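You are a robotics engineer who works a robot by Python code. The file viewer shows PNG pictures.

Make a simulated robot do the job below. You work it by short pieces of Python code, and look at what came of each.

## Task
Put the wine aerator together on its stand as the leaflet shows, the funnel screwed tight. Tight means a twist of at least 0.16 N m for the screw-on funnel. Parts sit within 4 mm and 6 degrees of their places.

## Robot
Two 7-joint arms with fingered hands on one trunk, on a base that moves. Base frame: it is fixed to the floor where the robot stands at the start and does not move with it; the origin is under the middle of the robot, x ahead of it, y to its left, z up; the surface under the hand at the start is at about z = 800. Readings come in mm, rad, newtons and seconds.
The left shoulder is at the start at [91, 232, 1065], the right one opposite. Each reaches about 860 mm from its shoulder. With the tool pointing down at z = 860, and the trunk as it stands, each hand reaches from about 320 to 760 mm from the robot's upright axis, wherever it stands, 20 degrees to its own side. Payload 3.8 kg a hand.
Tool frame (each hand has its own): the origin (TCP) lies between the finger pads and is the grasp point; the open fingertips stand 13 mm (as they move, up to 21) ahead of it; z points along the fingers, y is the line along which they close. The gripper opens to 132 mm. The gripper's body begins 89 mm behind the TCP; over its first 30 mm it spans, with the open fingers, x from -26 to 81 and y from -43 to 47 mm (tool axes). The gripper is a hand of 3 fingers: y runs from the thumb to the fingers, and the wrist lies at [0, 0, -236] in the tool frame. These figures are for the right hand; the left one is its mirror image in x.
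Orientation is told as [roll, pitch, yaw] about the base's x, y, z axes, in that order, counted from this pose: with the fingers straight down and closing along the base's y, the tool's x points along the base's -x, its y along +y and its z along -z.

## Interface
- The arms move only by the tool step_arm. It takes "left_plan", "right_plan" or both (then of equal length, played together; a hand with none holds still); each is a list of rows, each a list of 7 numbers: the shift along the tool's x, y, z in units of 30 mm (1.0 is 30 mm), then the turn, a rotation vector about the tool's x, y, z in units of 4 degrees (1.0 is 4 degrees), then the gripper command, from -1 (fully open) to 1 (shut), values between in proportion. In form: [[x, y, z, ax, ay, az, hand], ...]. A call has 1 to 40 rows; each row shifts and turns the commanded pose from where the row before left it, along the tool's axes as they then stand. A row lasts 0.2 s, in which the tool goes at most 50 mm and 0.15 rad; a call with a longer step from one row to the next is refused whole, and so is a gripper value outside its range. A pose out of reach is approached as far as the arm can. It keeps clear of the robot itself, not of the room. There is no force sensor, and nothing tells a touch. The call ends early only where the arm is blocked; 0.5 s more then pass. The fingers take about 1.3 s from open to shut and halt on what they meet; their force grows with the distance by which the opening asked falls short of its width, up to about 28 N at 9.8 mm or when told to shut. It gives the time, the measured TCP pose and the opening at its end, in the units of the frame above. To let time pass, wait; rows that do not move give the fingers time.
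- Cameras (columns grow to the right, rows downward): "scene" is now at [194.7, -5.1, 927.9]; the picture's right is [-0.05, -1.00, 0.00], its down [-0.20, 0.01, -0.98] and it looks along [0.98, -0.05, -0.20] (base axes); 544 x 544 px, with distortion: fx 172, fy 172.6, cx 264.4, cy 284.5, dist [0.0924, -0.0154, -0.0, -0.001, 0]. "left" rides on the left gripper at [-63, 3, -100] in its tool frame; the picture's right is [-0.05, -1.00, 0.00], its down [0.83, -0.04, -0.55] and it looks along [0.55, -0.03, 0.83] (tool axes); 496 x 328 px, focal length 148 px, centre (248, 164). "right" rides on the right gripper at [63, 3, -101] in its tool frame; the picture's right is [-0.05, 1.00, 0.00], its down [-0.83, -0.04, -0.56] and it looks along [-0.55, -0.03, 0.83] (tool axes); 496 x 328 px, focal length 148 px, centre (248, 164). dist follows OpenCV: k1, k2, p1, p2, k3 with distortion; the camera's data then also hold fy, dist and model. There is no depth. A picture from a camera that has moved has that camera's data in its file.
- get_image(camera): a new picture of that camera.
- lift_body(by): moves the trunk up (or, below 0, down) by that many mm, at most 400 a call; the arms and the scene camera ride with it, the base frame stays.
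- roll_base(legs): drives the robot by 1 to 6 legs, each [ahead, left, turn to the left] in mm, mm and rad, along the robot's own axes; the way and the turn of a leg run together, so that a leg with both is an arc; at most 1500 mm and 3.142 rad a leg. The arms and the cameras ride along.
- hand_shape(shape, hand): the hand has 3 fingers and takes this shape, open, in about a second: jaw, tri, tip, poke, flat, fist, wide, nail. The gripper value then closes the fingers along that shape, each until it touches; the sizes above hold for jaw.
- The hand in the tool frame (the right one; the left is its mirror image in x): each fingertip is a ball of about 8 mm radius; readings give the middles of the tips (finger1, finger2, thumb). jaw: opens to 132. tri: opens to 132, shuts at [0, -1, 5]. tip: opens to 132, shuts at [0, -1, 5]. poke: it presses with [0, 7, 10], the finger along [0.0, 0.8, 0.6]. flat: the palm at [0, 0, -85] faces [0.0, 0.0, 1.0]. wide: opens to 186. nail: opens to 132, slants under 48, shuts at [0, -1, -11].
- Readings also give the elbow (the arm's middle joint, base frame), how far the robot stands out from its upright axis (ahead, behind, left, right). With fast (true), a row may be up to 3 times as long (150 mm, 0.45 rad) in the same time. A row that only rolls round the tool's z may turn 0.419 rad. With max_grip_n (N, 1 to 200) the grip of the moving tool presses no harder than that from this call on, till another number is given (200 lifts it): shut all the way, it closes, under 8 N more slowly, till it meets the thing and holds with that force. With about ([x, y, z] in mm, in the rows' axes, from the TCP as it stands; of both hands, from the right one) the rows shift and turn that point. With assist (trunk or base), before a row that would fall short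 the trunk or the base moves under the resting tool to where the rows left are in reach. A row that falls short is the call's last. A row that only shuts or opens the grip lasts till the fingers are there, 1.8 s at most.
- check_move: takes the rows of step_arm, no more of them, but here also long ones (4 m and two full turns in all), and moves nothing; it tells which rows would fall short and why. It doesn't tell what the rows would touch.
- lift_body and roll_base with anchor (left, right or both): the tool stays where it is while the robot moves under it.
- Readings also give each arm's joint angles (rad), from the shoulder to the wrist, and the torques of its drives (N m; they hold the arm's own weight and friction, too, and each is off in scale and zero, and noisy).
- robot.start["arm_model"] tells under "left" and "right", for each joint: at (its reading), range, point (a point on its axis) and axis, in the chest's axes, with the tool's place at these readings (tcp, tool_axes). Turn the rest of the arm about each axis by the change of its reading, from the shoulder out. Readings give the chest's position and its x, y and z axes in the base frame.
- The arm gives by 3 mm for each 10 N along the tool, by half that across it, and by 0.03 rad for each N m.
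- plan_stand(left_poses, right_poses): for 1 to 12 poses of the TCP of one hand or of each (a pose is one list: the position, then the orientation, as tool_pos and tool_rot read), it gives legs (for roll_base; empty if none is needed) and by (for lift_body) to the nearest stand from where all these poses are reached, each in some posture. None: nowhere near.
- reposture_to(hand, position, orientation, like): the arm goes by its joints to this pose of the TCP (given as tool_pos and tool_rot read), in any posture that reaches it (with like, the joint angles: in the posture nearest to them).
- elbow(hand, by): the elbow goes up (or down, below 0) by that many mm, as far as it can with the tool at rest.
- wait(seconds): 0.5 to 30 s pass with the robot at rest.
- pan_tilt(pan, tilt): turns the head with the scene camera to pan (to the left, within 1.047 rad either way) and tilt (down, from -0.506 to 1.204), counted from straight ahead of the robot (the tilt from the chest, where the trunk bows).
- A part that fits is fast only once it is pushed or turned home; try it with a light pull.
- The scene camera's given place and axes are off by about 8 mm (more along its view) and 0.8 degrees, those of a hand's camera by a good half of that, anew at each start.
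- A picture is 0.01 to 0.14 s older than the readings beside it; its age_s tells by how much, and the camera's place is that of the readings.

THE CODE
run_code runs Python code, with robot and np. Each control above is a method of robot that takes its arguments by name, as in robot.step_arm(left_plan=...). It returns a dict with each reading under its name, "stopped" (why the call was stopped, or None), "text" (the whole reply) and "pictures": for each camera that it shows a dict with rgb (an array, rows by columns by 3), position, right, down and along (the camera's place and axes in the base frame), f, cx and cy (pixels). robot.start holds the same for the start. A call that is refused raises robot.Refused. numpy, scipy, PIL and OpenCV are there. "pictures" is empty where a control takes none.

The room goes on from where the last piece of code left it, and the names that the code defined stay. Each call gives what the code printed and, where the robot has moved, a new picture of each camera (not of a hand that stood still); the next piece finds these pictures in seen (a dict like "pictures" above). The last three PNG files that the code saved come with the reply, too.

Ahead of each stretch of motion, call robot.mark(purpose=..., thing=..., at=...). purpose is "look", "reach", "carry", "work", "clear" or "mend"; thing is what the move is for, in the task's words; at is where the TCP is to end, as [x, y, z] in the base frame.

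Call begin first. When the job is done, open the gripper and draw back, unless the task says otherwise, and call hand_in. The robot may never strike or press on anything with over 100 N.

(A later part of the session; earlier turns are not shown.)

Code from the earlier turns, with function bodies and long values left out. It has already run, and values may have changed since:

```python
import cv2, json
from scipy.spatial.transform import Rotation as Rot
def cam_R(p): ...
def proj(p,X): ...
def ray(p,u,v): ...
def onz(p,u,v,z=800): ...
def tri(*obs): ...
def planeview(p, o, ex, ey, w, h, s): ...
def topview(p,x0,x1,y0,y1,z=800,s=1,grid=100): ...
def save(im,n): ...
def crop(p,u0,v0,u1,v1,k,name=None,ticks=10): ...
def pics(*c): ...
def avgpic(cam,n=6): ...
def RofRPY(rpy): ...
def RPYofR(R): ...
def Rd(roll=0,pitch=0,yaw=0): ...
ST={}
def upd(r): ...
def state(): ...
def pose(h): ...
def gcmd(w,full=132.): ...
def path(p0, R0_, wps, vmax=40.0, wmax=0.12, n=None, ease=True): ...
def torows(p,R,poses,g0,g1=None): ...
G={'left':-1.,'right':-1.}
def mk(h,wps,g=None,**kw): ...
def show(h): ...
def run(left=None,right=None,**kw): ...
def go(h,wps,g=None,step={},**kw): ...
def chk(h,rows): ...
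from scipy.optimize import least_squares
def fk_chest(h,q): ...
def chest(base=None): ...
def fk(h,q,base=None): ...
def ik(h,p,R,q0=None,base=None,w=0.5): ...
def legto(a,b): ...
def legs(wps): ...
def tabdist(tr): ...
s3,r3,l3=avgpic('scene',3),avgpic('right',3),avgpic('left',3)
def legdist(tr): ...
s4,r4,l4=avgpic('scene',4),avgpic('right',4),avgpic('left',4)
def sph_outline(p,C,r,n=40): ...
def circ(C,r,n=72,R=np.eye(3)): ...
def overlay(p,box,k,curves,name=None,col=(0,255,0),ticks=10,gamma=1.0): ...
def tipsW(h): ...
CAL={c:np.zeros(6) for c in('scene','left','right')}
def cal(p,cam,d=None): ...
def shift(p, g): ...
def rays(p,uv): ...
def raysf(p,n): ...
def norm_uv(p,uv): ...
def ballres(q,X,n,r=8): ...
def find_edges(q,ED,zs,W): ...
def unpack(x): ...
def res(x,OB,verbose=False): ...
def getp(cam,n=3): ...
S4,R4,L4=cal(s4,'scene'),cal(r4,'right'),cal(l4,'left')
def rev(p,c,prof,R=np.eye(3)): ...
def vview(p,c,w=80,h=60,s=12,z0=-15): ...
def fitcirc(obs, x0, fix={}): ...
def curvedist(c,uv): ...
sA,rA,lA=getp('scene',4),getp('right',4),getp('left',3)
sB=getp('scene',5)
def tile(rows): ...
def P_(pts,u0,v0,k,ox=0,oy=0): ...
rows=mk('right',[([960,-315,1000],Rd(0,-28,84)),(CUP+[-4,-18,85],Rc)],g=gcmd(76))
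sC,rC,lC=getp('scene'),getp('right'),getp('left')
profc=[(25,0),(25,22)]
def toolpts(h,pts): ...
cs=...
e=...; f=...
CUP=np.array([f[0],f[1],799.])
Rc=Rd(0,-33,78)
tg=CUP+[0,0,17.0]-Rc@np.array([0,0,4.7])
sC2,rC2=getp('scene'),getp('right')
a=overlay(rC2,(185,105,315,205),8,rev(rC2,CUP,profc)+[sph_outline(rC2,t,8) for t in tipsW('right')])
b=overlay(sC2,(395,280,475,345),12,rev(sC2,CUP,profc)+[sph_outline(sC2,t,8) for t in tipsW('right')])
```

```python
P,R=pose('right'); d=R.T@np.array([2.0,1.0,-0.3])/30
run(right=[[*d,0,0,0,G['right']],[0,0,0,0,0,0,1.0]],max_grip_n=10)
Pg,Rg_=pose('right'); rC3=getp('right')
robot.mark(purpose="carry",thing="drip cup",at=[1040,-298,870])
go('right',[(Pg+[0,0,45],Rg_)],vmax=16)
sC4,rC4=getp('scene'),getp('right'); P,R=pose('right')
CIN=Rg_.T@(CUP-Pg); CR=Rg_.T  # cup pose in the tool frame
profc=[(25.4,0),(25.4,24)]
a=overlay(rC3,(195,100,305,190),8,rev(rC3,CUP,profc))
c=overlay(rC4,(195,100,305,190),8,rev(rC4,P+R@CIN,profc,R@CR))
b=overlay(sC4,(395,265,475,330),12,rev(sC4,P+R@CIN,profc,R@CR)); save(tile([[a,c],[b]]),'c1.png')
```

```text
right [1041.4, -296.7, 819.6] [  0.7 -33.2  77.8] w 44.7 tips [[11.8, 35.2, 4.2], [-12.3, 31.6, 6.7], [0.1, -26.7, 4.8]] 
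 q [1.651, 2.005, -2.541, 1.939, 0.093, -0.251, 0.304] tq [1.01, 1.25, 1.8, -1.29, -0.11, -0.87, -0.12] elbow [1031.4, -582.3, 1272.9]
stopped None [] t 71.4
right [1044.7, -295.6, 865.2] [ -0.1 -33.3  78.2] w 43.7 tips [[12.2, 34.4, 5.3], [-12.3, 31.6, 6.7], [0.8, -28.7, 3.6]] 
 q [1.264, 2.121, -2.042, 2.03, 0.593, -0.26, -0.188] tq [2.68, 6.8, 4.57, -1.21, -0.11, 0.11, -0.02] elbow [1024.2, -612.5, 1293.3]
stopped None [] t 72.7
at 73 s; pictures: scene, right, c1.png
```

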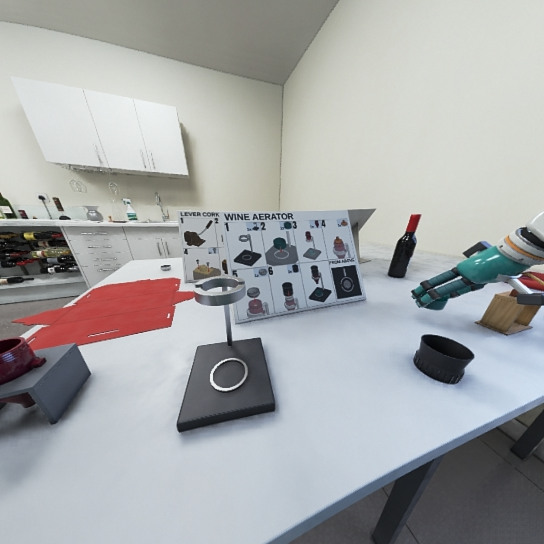

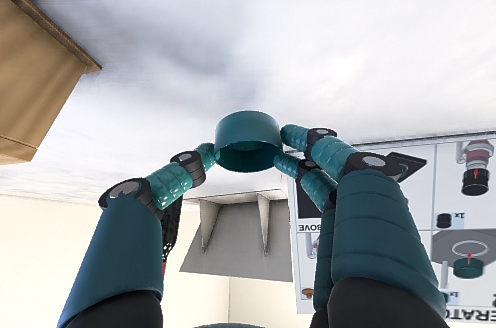

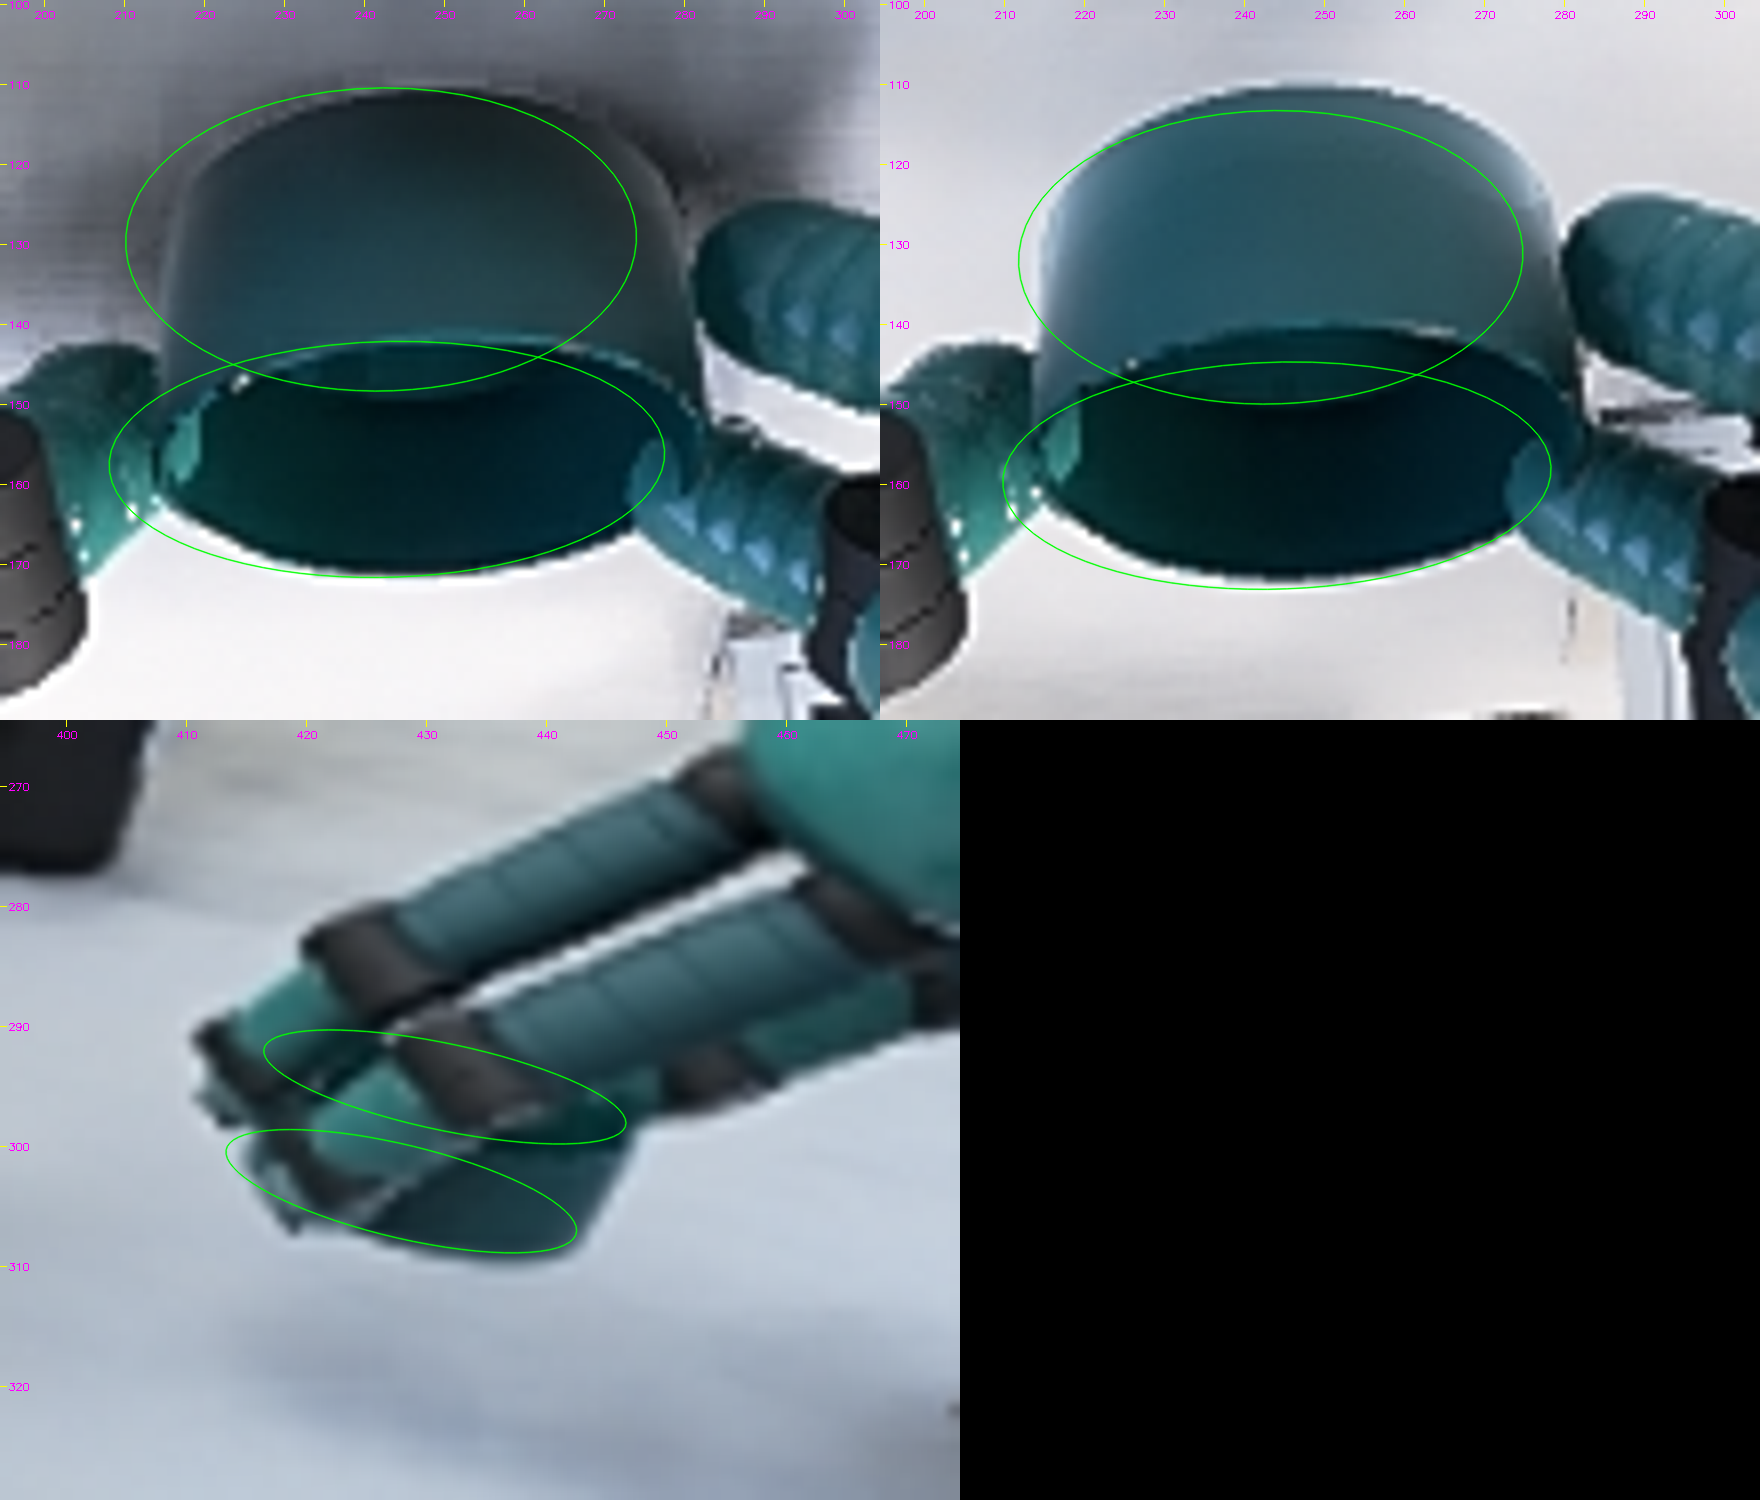

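```python
def silh(p,c,Rm,prof):
    # outline (convex hull) of a body of revolution
    pts=np.vstack(rev(p,c,prof,Rm)).astype(np.float32); h=cv2.convexHull(pts)[:,0]; return np.vstack([h,h[:1]]).astype(float)
def fitpose(obs,c0,R0_=np.eye(3),ext=[],sig=[50,50,50,0.3,0.3],esig=None):
    # obs: list of (p, fn(ext)->profile list, uv); one entry in the profile: circle; several: hull
    def build(x): return np.array(c0)+x[:3], Rot.from_rotvec([x[3],x[4],0]).as_matrix()@R0_, np.array(ext)+x[5:]
    def f(x):
        c,Rm,e=build(x); out=[]
        for p,fn,uv in obs:
            pr_=fn(e) if callable(fn) else fn
            cur=proj(p,circ(c+Rm@[0,0,pr_[0][1]],pr_[0][0],181,Rm)) if len(pr_)==1 else silh(p,c,Rm,pr_)
            out.append(curvedist(cur,uv)/0.4)
        out.append(x[:5]/np.array(sig)); out.append(x[5:]/np.array(esig if esig is not None else [3]*len(ext)))
        return np.concatenate(out)
    s=least_squares(f,np.zeros(5+len(ext)),x_scale=np.r_[1,1,1,.02,.02,np.ones(len(ext))],diff_step=None,loss='soft_l1'); c,Rm,e=build(s.x)
    n=sum(len(o[2]) for o in obs)
    print('c',c.round(1),'axis',Rm[:,2].round(3),'tilt',np.degrees(np.arccos(Rm[2,2])).round(1),'ext',e.round(1),'res',(s.fun[:n]*.4).round(1))
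    return c,Rm,e
q=lambda pts:P_(pts,195,100,8,880)
c_,R_,e_=fitpose([(rC4,lambda e:[(25.3,e[0])],q([(1330,324),(1200,343),(1480,343),(1100,383),(1290,582),(1170,567),(1420,562),(1080,527)])),
 (rC4,lambda e:[(25.3,0),(25.3,e[0])],q([(1320,85),(1200,102),(1430,105),(1110,152),(1500,152),(1034,400),(1040,260),(1586,410),(1560,250)]))],P+R@CIN,ext=[23])
CIN=R.T@(c_-P); CR=R.T@R_; HC=e_[0]; print(CIN, 'tips over cup bottom',(tipsW('right')-c_)@R_[:,2])
RING=np.array([547.2,-278.1,818.5])
def tool_for(objpos,IN,OR,yaw):
    # tool pose that holds the object upright at objpos, tool yaw given
    Rt=OR.T.copy(); y0=RPYofR(Rt)[2]; Rt=Rot.from_euler('z',np.radians(yaw)-y0).as_matrix()@Rt
    return np.array(objpos)-Rt@IN, Rt
for yaw in(100,115,130,145):
    p1,R1_=tool_for(RING,CIN,CR,yaw); qq,e=ik('right',p1,R1_,q0=[1,1.2,-1.2,2.2,0.5,-1,-0.3]); print(yaw,p1.round(),np.degrees(RPYofR(R1_)).round(1),qq.round(2),round(e,1),fk('right',qq)[2][[3,5]].round())
print(sC4['position'])
```

```text
c [1044.4 -292.2  844.3] axis [-0.034 -0.036  0.999] tilt 2.8 ext [22.7] res [ 0.  -0.2  0.1 -0.1  0.2 -0.  -0.3 -0.3 -1.6 -1.5 -1.2 -0.8  0.  -1.2
 -1.4 -0.6 -0.8]
[ 8.77539015  1.05178379 19.22940176] tips over cup bottom [11.01728299 22.31242135 16.76994428]
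100 [ 549. -280.  839.] [  1.6 -30.9 100. ] [ 0.99  0.89 -1.27  2.33  0.51 -1.55  0.03] 0.0 [[ 874. -364. 1058.]
 [ 577. -398. 1042.]]
115 [ 550. -280.  839.] [  1.6 -30.9 115. ] [ 1.01  1.01 -1.29  2.34  0.55 -1.31 -0.21] 0.0 [[ 903. -372. 1084.]
 [ 607. -386. 1042.]]
130 [ 550. -279.  839.] [  1.6 -30.9 130. ] [ 1.05  1.11 -1.33  2.32  0.64 -1.06 -0.49] 0.0 [[ 924. -378. 1111.]
 [ 633. -367. 1042.]]
145 [ 550. -278.  839.] [  1.6 -30.9 145. ] [ 1.11  1.19 -1.4   2.26  0.82 -0.84 -0.83] 0.0 [[ 934. -381. 1137.]
 [ 653. -342. 1042.]]
[ 515.74811508 -495.42280141 1066.73365532]
at 73 s; pictures: none, as the robot has not moved
```

```python
yaw=130; az=np.array([np.cos(np.radians(yaw)),np.sin(np.radians(yaw)),0])
p1,R1_=tool_for(RING,CIN,CR,yaw)
robot.mark(purpose="carry",thing="drip cup",at=p1.round().tolist())
rows=mk('right',[([900,-300,905],Rd(0.5,-32,98)),([690,-335,885],Rd(1,-31,124)),(p1-az*32+[0,0,16],R1_)],vmax=36); chk('right',rows)
run(right=rows)
sD,rD=getp('scene'),getp('right'); P,R=pose('right')
profc=[(25.5,0),(25.5,23)]; profr=[(25.8,2.7),(30.3,2.7)]
a=overlay(rD,(185,80,315,200),8,rev(rD,P+R@CIN,profc,R@CR)+rev(rD,RING,profr))
b=overlay(sD,(195,330,305,425),9,rev(sD,P+R@CIN,profc,R@CR)+rev(sD,RING,profr)); save(tile([[a,b]]),'c1.png')
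```

```text
right hand would fall short: row 10, 15, 16 (row 10: joint 2, 4 at its end (1 is at the shoulder); short by 37.0 mm and 0.07 rad; another posture of the arm reaches the last pose; with assist the robot looks for a place from which the rows are in reach)
right fingertips at the last pose, as now bent (base frame): [[549.0, -333.0, 844.0], [538.0, -315.0, 855.0], [590.0, -285.0, 849.0]]
right [765.8, -323.2, 893.2] [  1.1 -31.2 114.8] w 41.3 tips [[11.9, 33.2, 5.1], [-11.6, 29.9, 6.6], [0.2, -28.7, 5.2]] 
 q [-0.543, 2.545, -0.188, 2.517, -0.414, -0.483, 0.972] tq [7.33, 4.27, 1.83, -0.14, -0.07, -0.45, -0.03] elbow [899.9, -460.4, 1383.4]
stopped None [] t 77.5
at 78 s; pictures: scene, right
```

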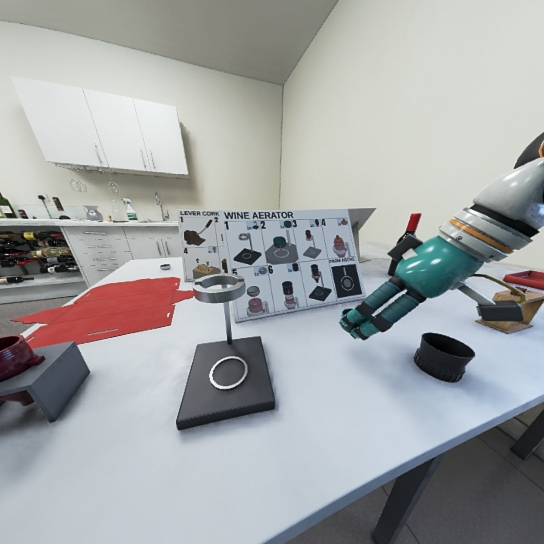

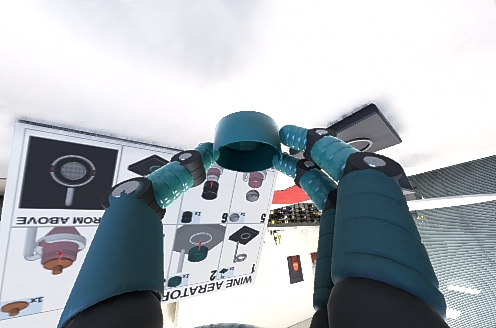

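```python
def chk(h,rows,must=True):
    r=robot.check_move(**{h+'_plan':rows}); t=r['text']; ok=t.startswith('every row')
    print(t.split('\n')[0]); 
    if must: assert ok
    return ok
print(ST['chest position'],ST['chest axes'])
robot.mark(purpose="mend",thing="drip cup",at=[766,-323,893])
r=upd(robot.elbow(hand='right',by=-200)); show('right'); print(r['stopped'],r['text'].split('\n')[-1])
rows=mk('right',[([670,-330,880],Rd(1,-31,125)),(p1-az*32+[0,0,16],R1_)],vmax=32); chk('right',rows,False)
```

```text
[490.7, -694.8, 1180.0] [[-0.1576, 0.9767, -0.1459], [-0.9872, -0.1594, -0.0002], [-0.0235, 0.144, 0.9893]]
right [766.0, -323.2, 893.2] [  1.2 -31.2 114.8] w 41.3 tips [[11.9, 33.2, 5.1], [-11.6, 29.9, 6.6], [0.2, -28.7, 5.2]] 
 q [-0.539, 2.498, -0.173, 2.513, -0.328, -0.464, 0.867] tq [7.08, 5.29, 1.83, 0.08, -0.2, -0.48, 0.06] elbow [912.0, -467.4, 1378.8]
None head pan, tilt: [-0.581, 0.4]
right hand would fall short: row 2, 7, 8, 9 (row 2: joint 2, 4 at its end (1 is at the shoulder); short by 24.0 mm and 0.035 rad; another posture of the arm reaches the last pose; with assist the robot looks for a place from which the rows are in reach)
at 78 s; pictures: scene
```

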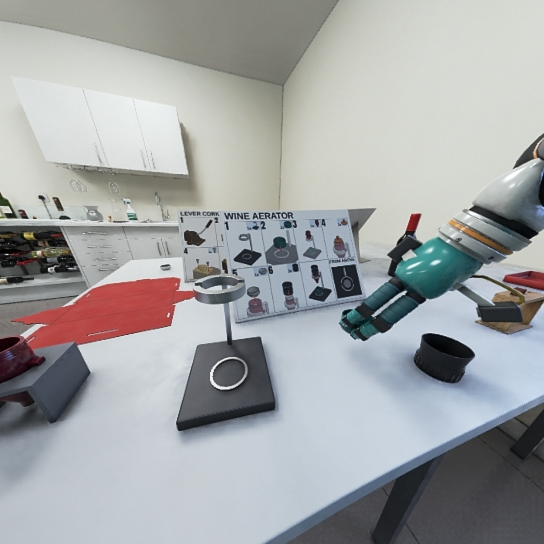

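```python
print(onz(sA,203.5,308.5,903),onz(lA,302.5,54,903))
BODY=np.array([287,-190,903.])
P,R=pose('right')
for b in([410,-690,99],[400,-700,95],[420,-710,99]):
    B=[b[0],b[1],np.radians(b[2])]; print(b)
    for n,h,p_,R_,q0 in [('now','right',P,R,None),('now2','right',P,R,[0.6,1.5,-1.2,2.3,0.5,-.7,-.3]),('place','right',p1,R1_,[1,1.2,-1.2,2.2,0.5,-1,-0.3]),('body','right',[287,-190,892],Rd(0,0,90),[1.6,.1,-1.2,.8,1.5,-1.5,-.5]),('bodyup','right',[287,-190,1000],Rd(0,0,90),[1.6,.1,-1.2,.8,1.5,-1.5,-.5]),('over','right',[547,-278,1090],Rd(0,0,80),[1.6,1,-1,1.8,1.5,-1.5,-.5]),('diff','left',[547,-278,1070],Rd(0,0,90),None),('funnel','right',[893,-392,850],Rd(0,0,90),[1,1.8,-1.3,2,1.5,-1,-1])]:
        qq,e=ik(h,np.array(p_),R_,q0=q0,base=B); print('  ',n,qq.round(2),round(e,1),fk(h,qq,B)[2][3].round())
```

```text
[ 290.28091726 -192.07709337  903.        ] [ 294.26773107 -189.84645568  903.        ]
[410, -690, 99]
   now [-0.18  2.31 -0.6   2.37 -0.6  -0.2   0.9 ] 0.0 [ 886. -537. 1368.]
   now2 [ 0.48  2.14 -1.12  2.39  0.67 -0.21 -0.52] 0.0 [ 928. -586. 1329.]
   place [ 0.99  1.38 -1.34  2.34  0.7  -0.83 -0.62] 0.0 [ 901. -436. 1156.]
   body [ 1.56  0.3  -1.25  1.08  1.43 -1.52 -0.33] 0.0 [ 558. -314. 1147.]
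   bodyup [ 1.72  0.35 -1.16  1.1   1.53 -1.68 -0.32] 0.0 [ 559. -310. 1205.]
   over [ 1.63  1.24 -1.03  2.02  1.87 -1.75 -0.05] 0.0 [ 825. -369. 1264.]
   diff [ 2.16  0.07 -1.44  1.   -1.14  1.53 -0.37] 0.0 [ 279. -412. 1305.]
   funnel [ 0.88  2.07 -1.51  2.11  1.66 -0.74 -1.19] 0.0 [ 941. -592. 1303.]
[400, -700, 95]
   now [-0.36  2.3  -0.33  2.26 -0.47 -0.11  0.79] 0.0 [ 883. -561. 1358.]
   now2 [ 0.61  2.02 -1.12  2.31  1.13 -0.31 -1.  ] 0.0 [ 937. -619. 1299.]
   place [ 1.05  1.32 -1.35  2.25  0.8  -0.8  -0.74] 0.0 [ 895. -462. 1152.]
   body [ 1.6   0.21 -1.25  0.94  1.44 -1.51 -0.44] 0.0 [ 543. -342. 1149.]
   bodyup [ 1.75  0.26 -1.16  0.97  1.53 -1.67 -0.42] 0.0 [ 545. -339. 1207.]
   over [ 1.65  1.15 -1.04  1.92  1.84 -1.77 -0.13] 0.0 [ 816. -391. 1260.]
   diff [ 2.14  0.1  -1.45  0.98 -1.14  1.54 -0.36] 0.0 [ 278. -408. 1303.]
   funnel [ 0.9   1.97 -1.42  2.02  1.67 -0.85 -1.22] 0.0 [ 942. -613. 1282.]
[420, -710, 99]
   now [-0.31  2.32 -0.42  2.32 -0.49 -0.19  0.85] 0.0 [ 889. -541. 1366.]
   now2 [ 0.54  2.07 -1.1   2.36  0.88 -0.29 -0.7 ] 0.0 [ 945. -598. 1311.]
   place [ 1.03  1.34 -1.33  2.27  0.76 -0.83 -0.66] 0.0 [ 901. -443. 1151.]
   body [ 1.59  0.23 -1.25  0.9   1.44 -1.51 -0.43] 0.0 [ 544. -341. 1150.]
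   bodyup [ 1.75  0.28 -1.17  0.93  1.52 -1.67 -0.42] 0.0 [ 546. -337. 1208.]
   over [ 1.64  1.18 -1.04  1.93  1.84 -1.77 -0.08] 0.0 [ 821. -378. 1261.]
   diff [ 2.15  0.06 -1.44  0.92 -1.14  1.55 -0.44] 0.0 [ 289. -430. 1300.]
   funnel [ 0.89  2.02 -1.46  2.08  1.66 -0.79 -1.15] 0.0 [ 953. -599. 1293.]
at 78 s; pictures: none, as the robot has not moved
```

```python
L,tr=legs([(405,-695,97)]); print(L,legdist(tr).min())
robot.mark(purpose="carry",thing="drip cup",at=[766,-323,893])
r=upd(robot.roll_base(legs=L,anchor='right')); show('right'); print(r['stopped'],ST['robot x, y, heading'],r['text'].split('\n')[-1])
sD,rD,lD=getp('scene'),getp('right'),getp('left'); P,R=pose('right')
rows=mk('right',[([670,-330,880],Rd(1,-31,125)),(p1-az*32+[0,0,16],R1_)],vmax=32); chk('right',rows,False)
profc=[(25.5,0),(25.5,23)]; profr=[(25.8,2.7),(30.3,2.7)]
a=overlay(rD,(195,100,305,190),8,rev(rD,P+R@CIN,profc,R@CR))
u,v=proj(sD,RING).astype(int)
b=overlay(sD,(u-40,v-35,u+40,v+35),10,rev(sD,RING,profr)); save(tile([[a,b]]),'c1.png')
```

```text
[[-2.0396022912136984, 84.61242544022308, -0.035030625565500406]] 433.26781487068473
right [765.5, -324.9, 892.1] [  1.1 -31.1 114.2] w 41.2 tips [[11.9, 33.2, 5.1], [-11.6, 29.9, 6.6], [0.2, -28.7, 5.2]] 
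 q [-0.279, 2.309, -0.454, 2.327, -0.504, -0.171, 0.831] tq [5.04, 9.12, 3.49, -0.63, -0.01, -0.54, -0.02] elbow [882.7, -545.7, 1364.8]
None [406.5, -695.7, 1.694] head pan, tilt: [-0.581, 0.4]
every row is in reach
at 81 s; pictures: scene, left, c1.png
```

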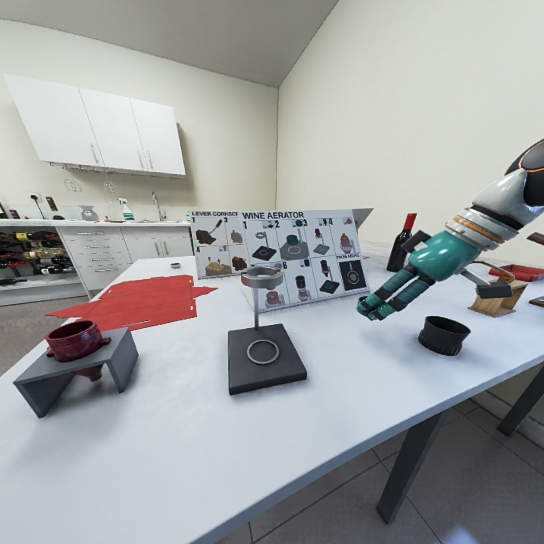

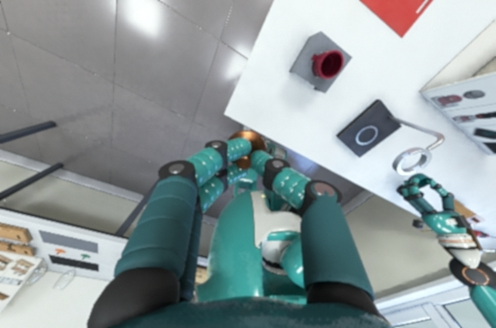

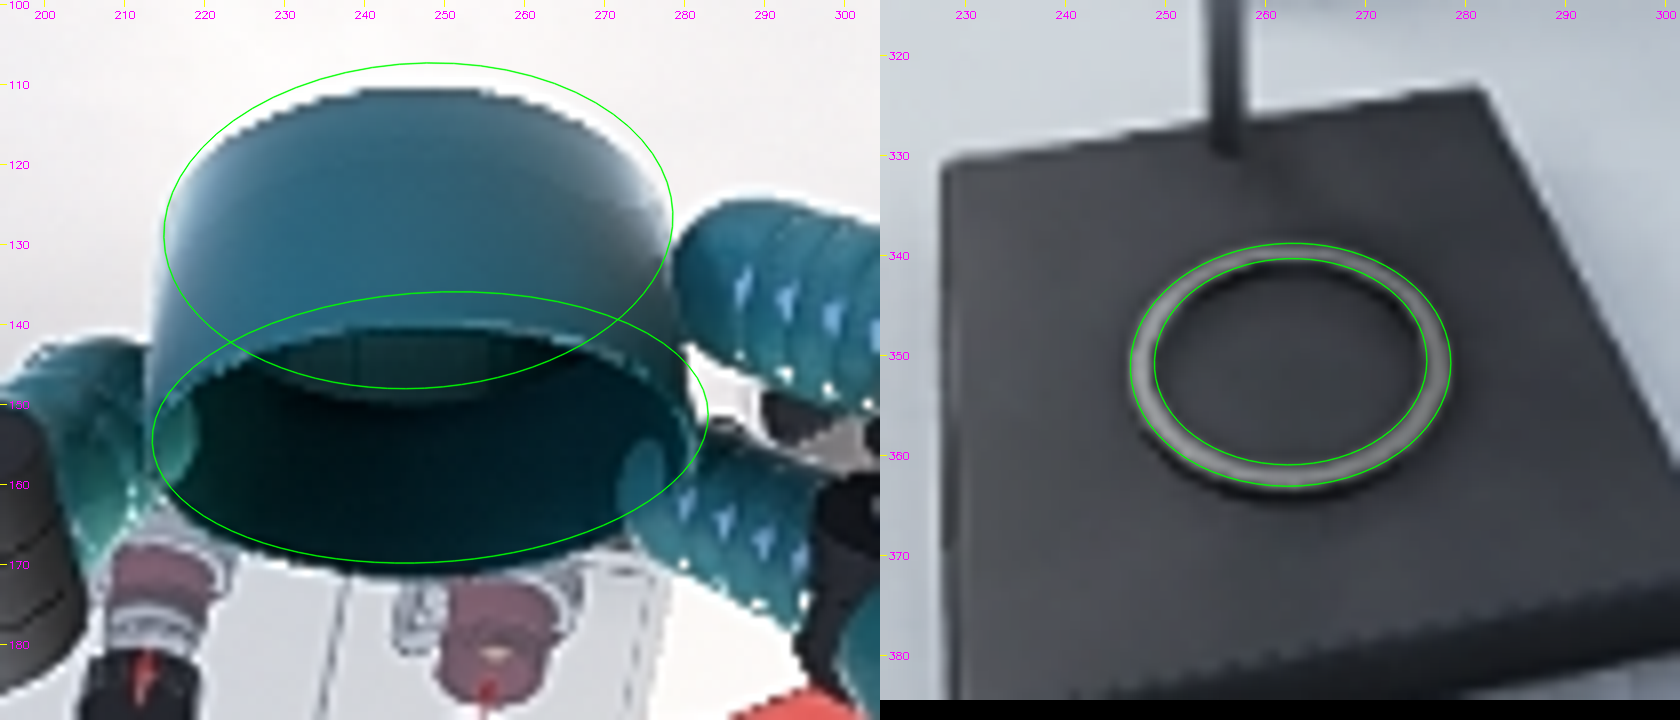

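```python
def mount(p,P,R): return R.T@(p['position']-P), cam_R(p)@R
for h in('right','left'):
    p0=robot.start['pictures'][h]; m0=mount(p0,np.array(robot.start[h+'_tool_pos']),RofRPY(robot.start[h+'_tool_rot']))
    print(h,'start',m0[0].round(1),m0[1].round(4).tolist())
    for i in range(2):
        g=robot.get_image(camera=h); m=mount(g['pictures'][h],*pose(h)); print('  now',m[0].round(1),m[1].round(4).tolist())
print(g['text'])
print(mount(r4,np.array([234.5,580.3,1181.2]),RofRPY([-0.001,-0.006,-1.536]))[0], mount(l4,np.array([944.5,576.1,1171.3]),RofRPY([0.009,-0.776,-1.285]))[0])
print(mount(r3,np.array([170.5,421.0,1182.3]),RofRPY([-0.002,-0.007,-0.696]))[0], mount(l3,np.array([647.3,946.2,1170.9]),RofRPY([0.008,-0.779,-0.444]))[0])
print(mount(cal(rC4,'right',-CAL['right']),np.array([1044.7,-295.6,865.2]),Rd(-0.1,-33.3,78.2))[0])
print(mount(cal(rC3,'right',-CAL['right']),Pg,Rg_)[0])
```

```text
right start [  62.4    2.8 -100.6] [[-0.0497, 0.9988, -0.002], [-0.8306, -0.0424, -0.5554], [-0.5549, -0.0259, 0.8316]]
  now [  61.1    4.  -101.7] [[-0.0533, 0.9986, 0.0017], [-0.8313, -0.0436, -0.5541], [-0.5532, -0.031, 0.8324]]
  now [  61.1    4.  -101.7] [[-0.0533, 0.9986, 0.0017], [-0.8313, -0.0436, -0.5541], [-0.5532, -0.031, 0.8324]]
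left start [-61.6   3.5 -99.5] [[-0.0511, -0.9986, 0.0006], [0.831, -0.0429, -0.5547], [0.5539, -0.0279, 0.832]]
  now [-62.2   2.  -98.9] [[-0.05, -0.9987, -0.002], [0.8299, -0.0405, -0.5563], [0.5555, -0.0296, 0.8309]]
  now [-62.2   2.  -98.9] [[-0.05, -0.9987, -0.002], [0.8299, -0.0405, -0.5563], [0.5555, -0.0296, 0.8309]]
taken
[  62.84867333    5.0086629  -102.18398875] [ -63.05918026    4.55229805 -100.18635819]
[  63.79701122    2.45489628 -101.85418422] [ -61.37756028    2.14014054 -100.57129259]
[  63.6698717     3.91650843 -101.12977634]
[  61.931644      4.54559949 -100.61057332]
at 81 s; pictures: none, as the robot has not moved
```

```python
MNT={'right':mount(R4,np.array([234.5,580.3,1181.2]),RofRPY([-0.001,-0.006,-1.536])),'left':mount(L4,np.array([944.5,576.1,1171.3]),RofRPY([0.009,-0.776,-1.285]))}
# orientation of the mount: mean of the given ones
for h in MNT:
    Mn=np.array([[-0.0507,0.9987,0],[-0.8303,-0.0422,-0.5557],[-0.555,-0.0282,0.8314]]) if h=='right' else np.array([[-0.0507,-0.9987,0],[0.8305,-0.0422,-0.5554],[0.5547,-0.0282,0.8316]])
    u_,_,vt=np.linalg.svd(Mn); Mn=Rot.from_rotvec(CAL[h][3:]/1000).as_matrix().T@(u_@vt); print(np.abs(Mn-MNT[h][1]).max(),MNT[h][0]); MNT[h]=(MNT[h][0],Mn)
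def posec(h,p):
    R=cam_R(p).T@MNT[h][1]; return p['position']-R@MNT[h][0], R
chk('right',rows)
robot.mark(purpose="carry",thing="drip cup",at=p1.round().tolist())
run(right=rows,max_grip_n=8)
sD,rD=getp('scene'),getp('right'); P,R=posec('right',rD); print(P)
Pc,Rc_=posec('right',rC4); CIN=Rc_.T@(c_-Pc); CR=Rc_.T@R_; print(CIN)
a=overlay(rD,(185,90,315,200),8,rev(rD,P+R@CIN,profc,R@CR)+rev(rD,RING,profr))
b=overlay(sD,(230,310,320,385),11,rev(sD,P+R@CIN,profc,R@CR)+rev(sD,RING,profr)); save(tile([[a,b]]),'c1.png')
```

```text
0.0014636066291576835 [ 55.70448543   6.02022716 -96.31642423]
0.0027547657314052065 [ -65.80996285    2.40494072 -102.43258666]
every row is in reach
right [568.7, -301.7, 856.1] [  1.4 -30.7 129.9] w 42.5 tips [[10.7, 33.8, 4.4], [-11.6, 29.9, 6.6], [0.6, -27.5, 4.0]] 
 q [-1.087, 2.56, 0.621, 2.281, 0.288, -0.422, 0.171] tq [10.14, -1.36, 3.9, 0.3, -0.25, -0.11, 0.04] elbow [817.4, -428.8, 1305.1]
stopped None [] t 82.9
[ 569.26487743 -298.42559056  856.68473313]
[ 7.70398581  2.54073949 18.08778445]
at 83 s; pictures: scene, right
```

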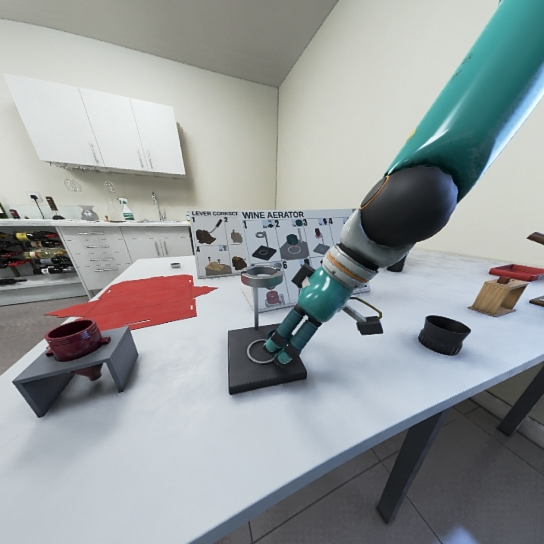

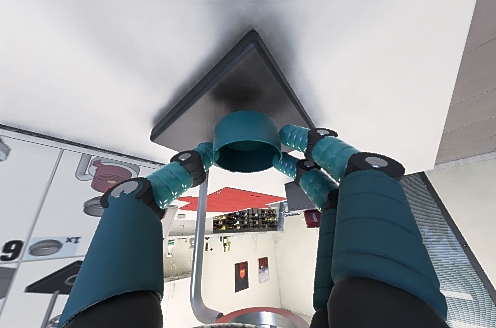

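View /workdir/runs/start0/c1.png

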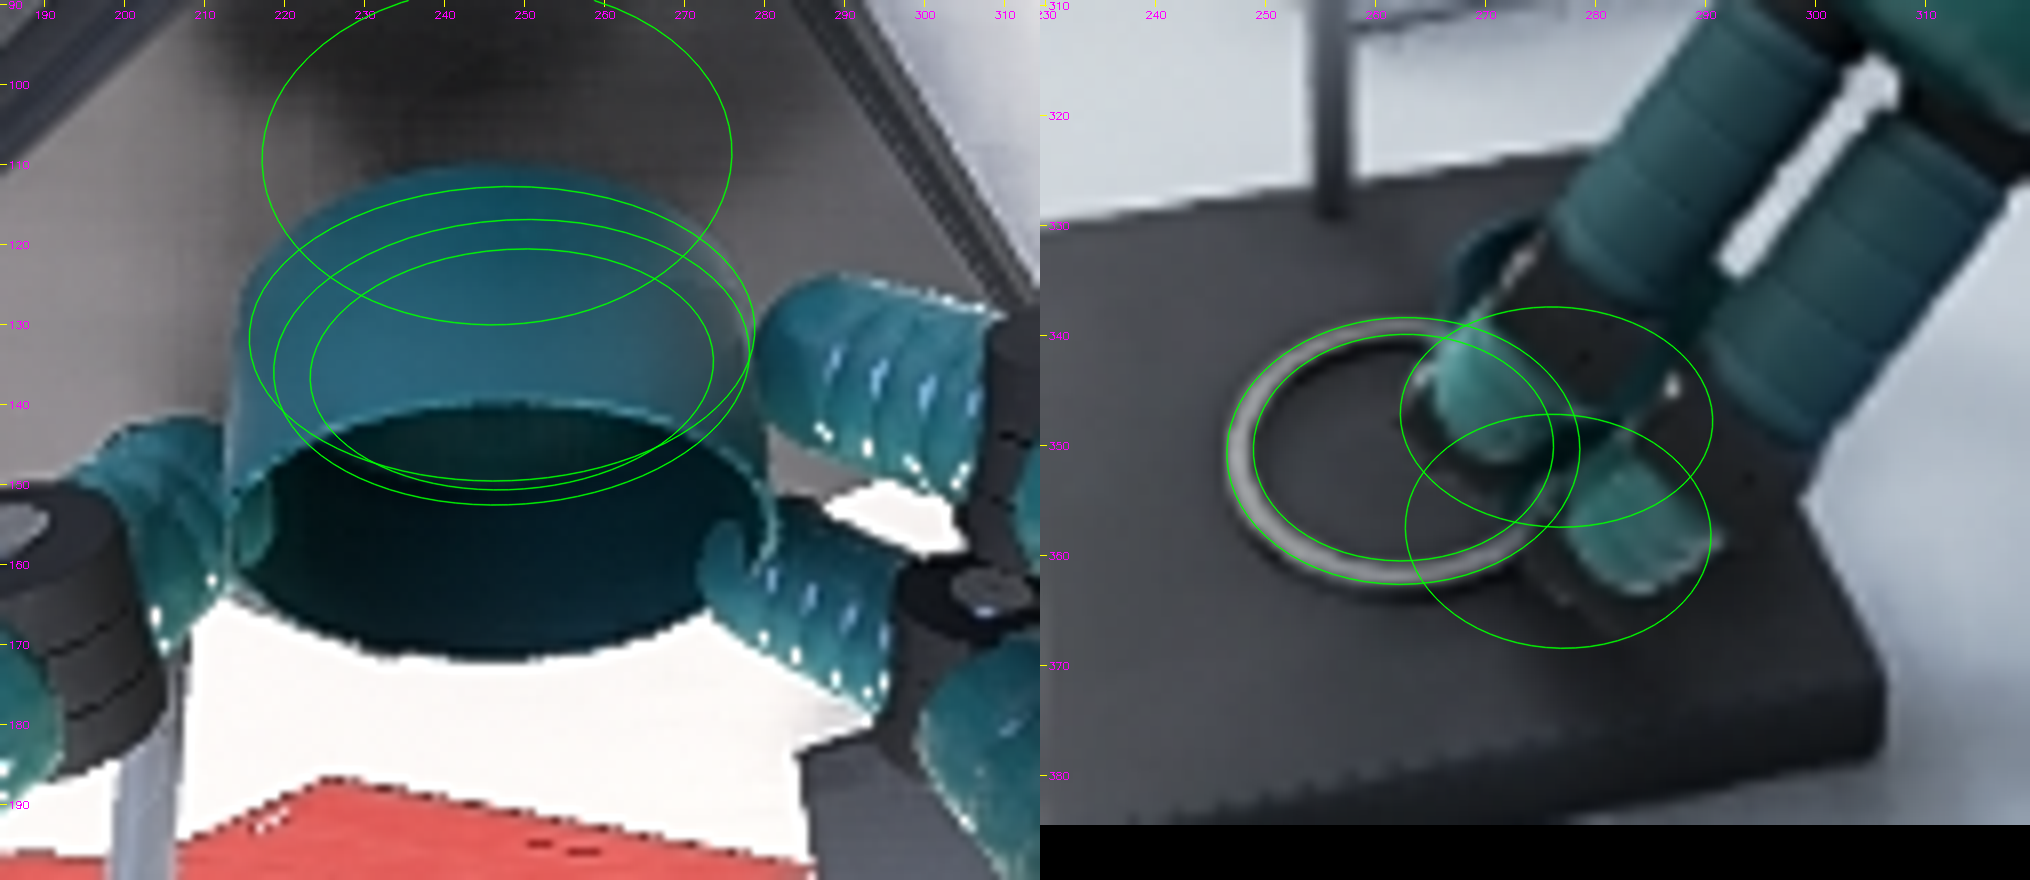

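```python
q=lambda pts:P_(pts,185,90,8)
cD,RD,eD=fitpose([(rD,lambda e:[(e[1]-1.2,e[0])],q([(505,404),(360,427),(650,427),(280,468),(730,470)])),
 (rD,lambda e:[(e[1],e[0])],q([(500,663),(390,657),(630,650),(290,622),(700,627),(505,396)])),
 (rD,lambda e:[(e[1],0),(e[1],e[0])],q([(495,163),(370,183),(610,182),(290,230),(700,235),(223,480),(232,350),(768,470),(752,340)]))],P+R@CIN,ext=[23,25.2],esig=[2,0.4])
HC,RCUP=eD; profc=[(RCUP,0),(RCUP,HC)]
CIN=R.T@(cD-P); CR=R.T@RD; print(CIN)
a=overlay(rD,(185,90,315,200),8,rev(rD,cD,profc,RD))
b=overlay(sD,(240,315,320,385),11,rev(sD,cD,profc,RD)+[sph_outline(sD,t,8) for t in np.array(ST['right_fingertips'])@R.T+P],gamma=0.6); save(tile([[a,b]]),'c1.png')
def pv(p,z=818.5): return topview(p,460,640,-370,-190,z=z,s=5,grid=20)
save(tile([[pv(rD),pv(sD)],[pv(rA),pv(sB)]]),'c2.png')
```

```text
c [ 565.7 -298.3  837.4] axis [ 0.044 -0.001  0.999] tilt 2.5 ext [23.1 25.3] res [ 0.2 -0.  -0.  -0.1 -0.  -0.5  0.  -0.   0.1  0.4 -0.  -1.  -1.3 -0.6
 -1.2 -0.  -0.9 -1.6  0.1 -0.1]
[ 7.77973921  2.165304   17.89907371]
at 83 s; pictures: c1.png, c2.png
```

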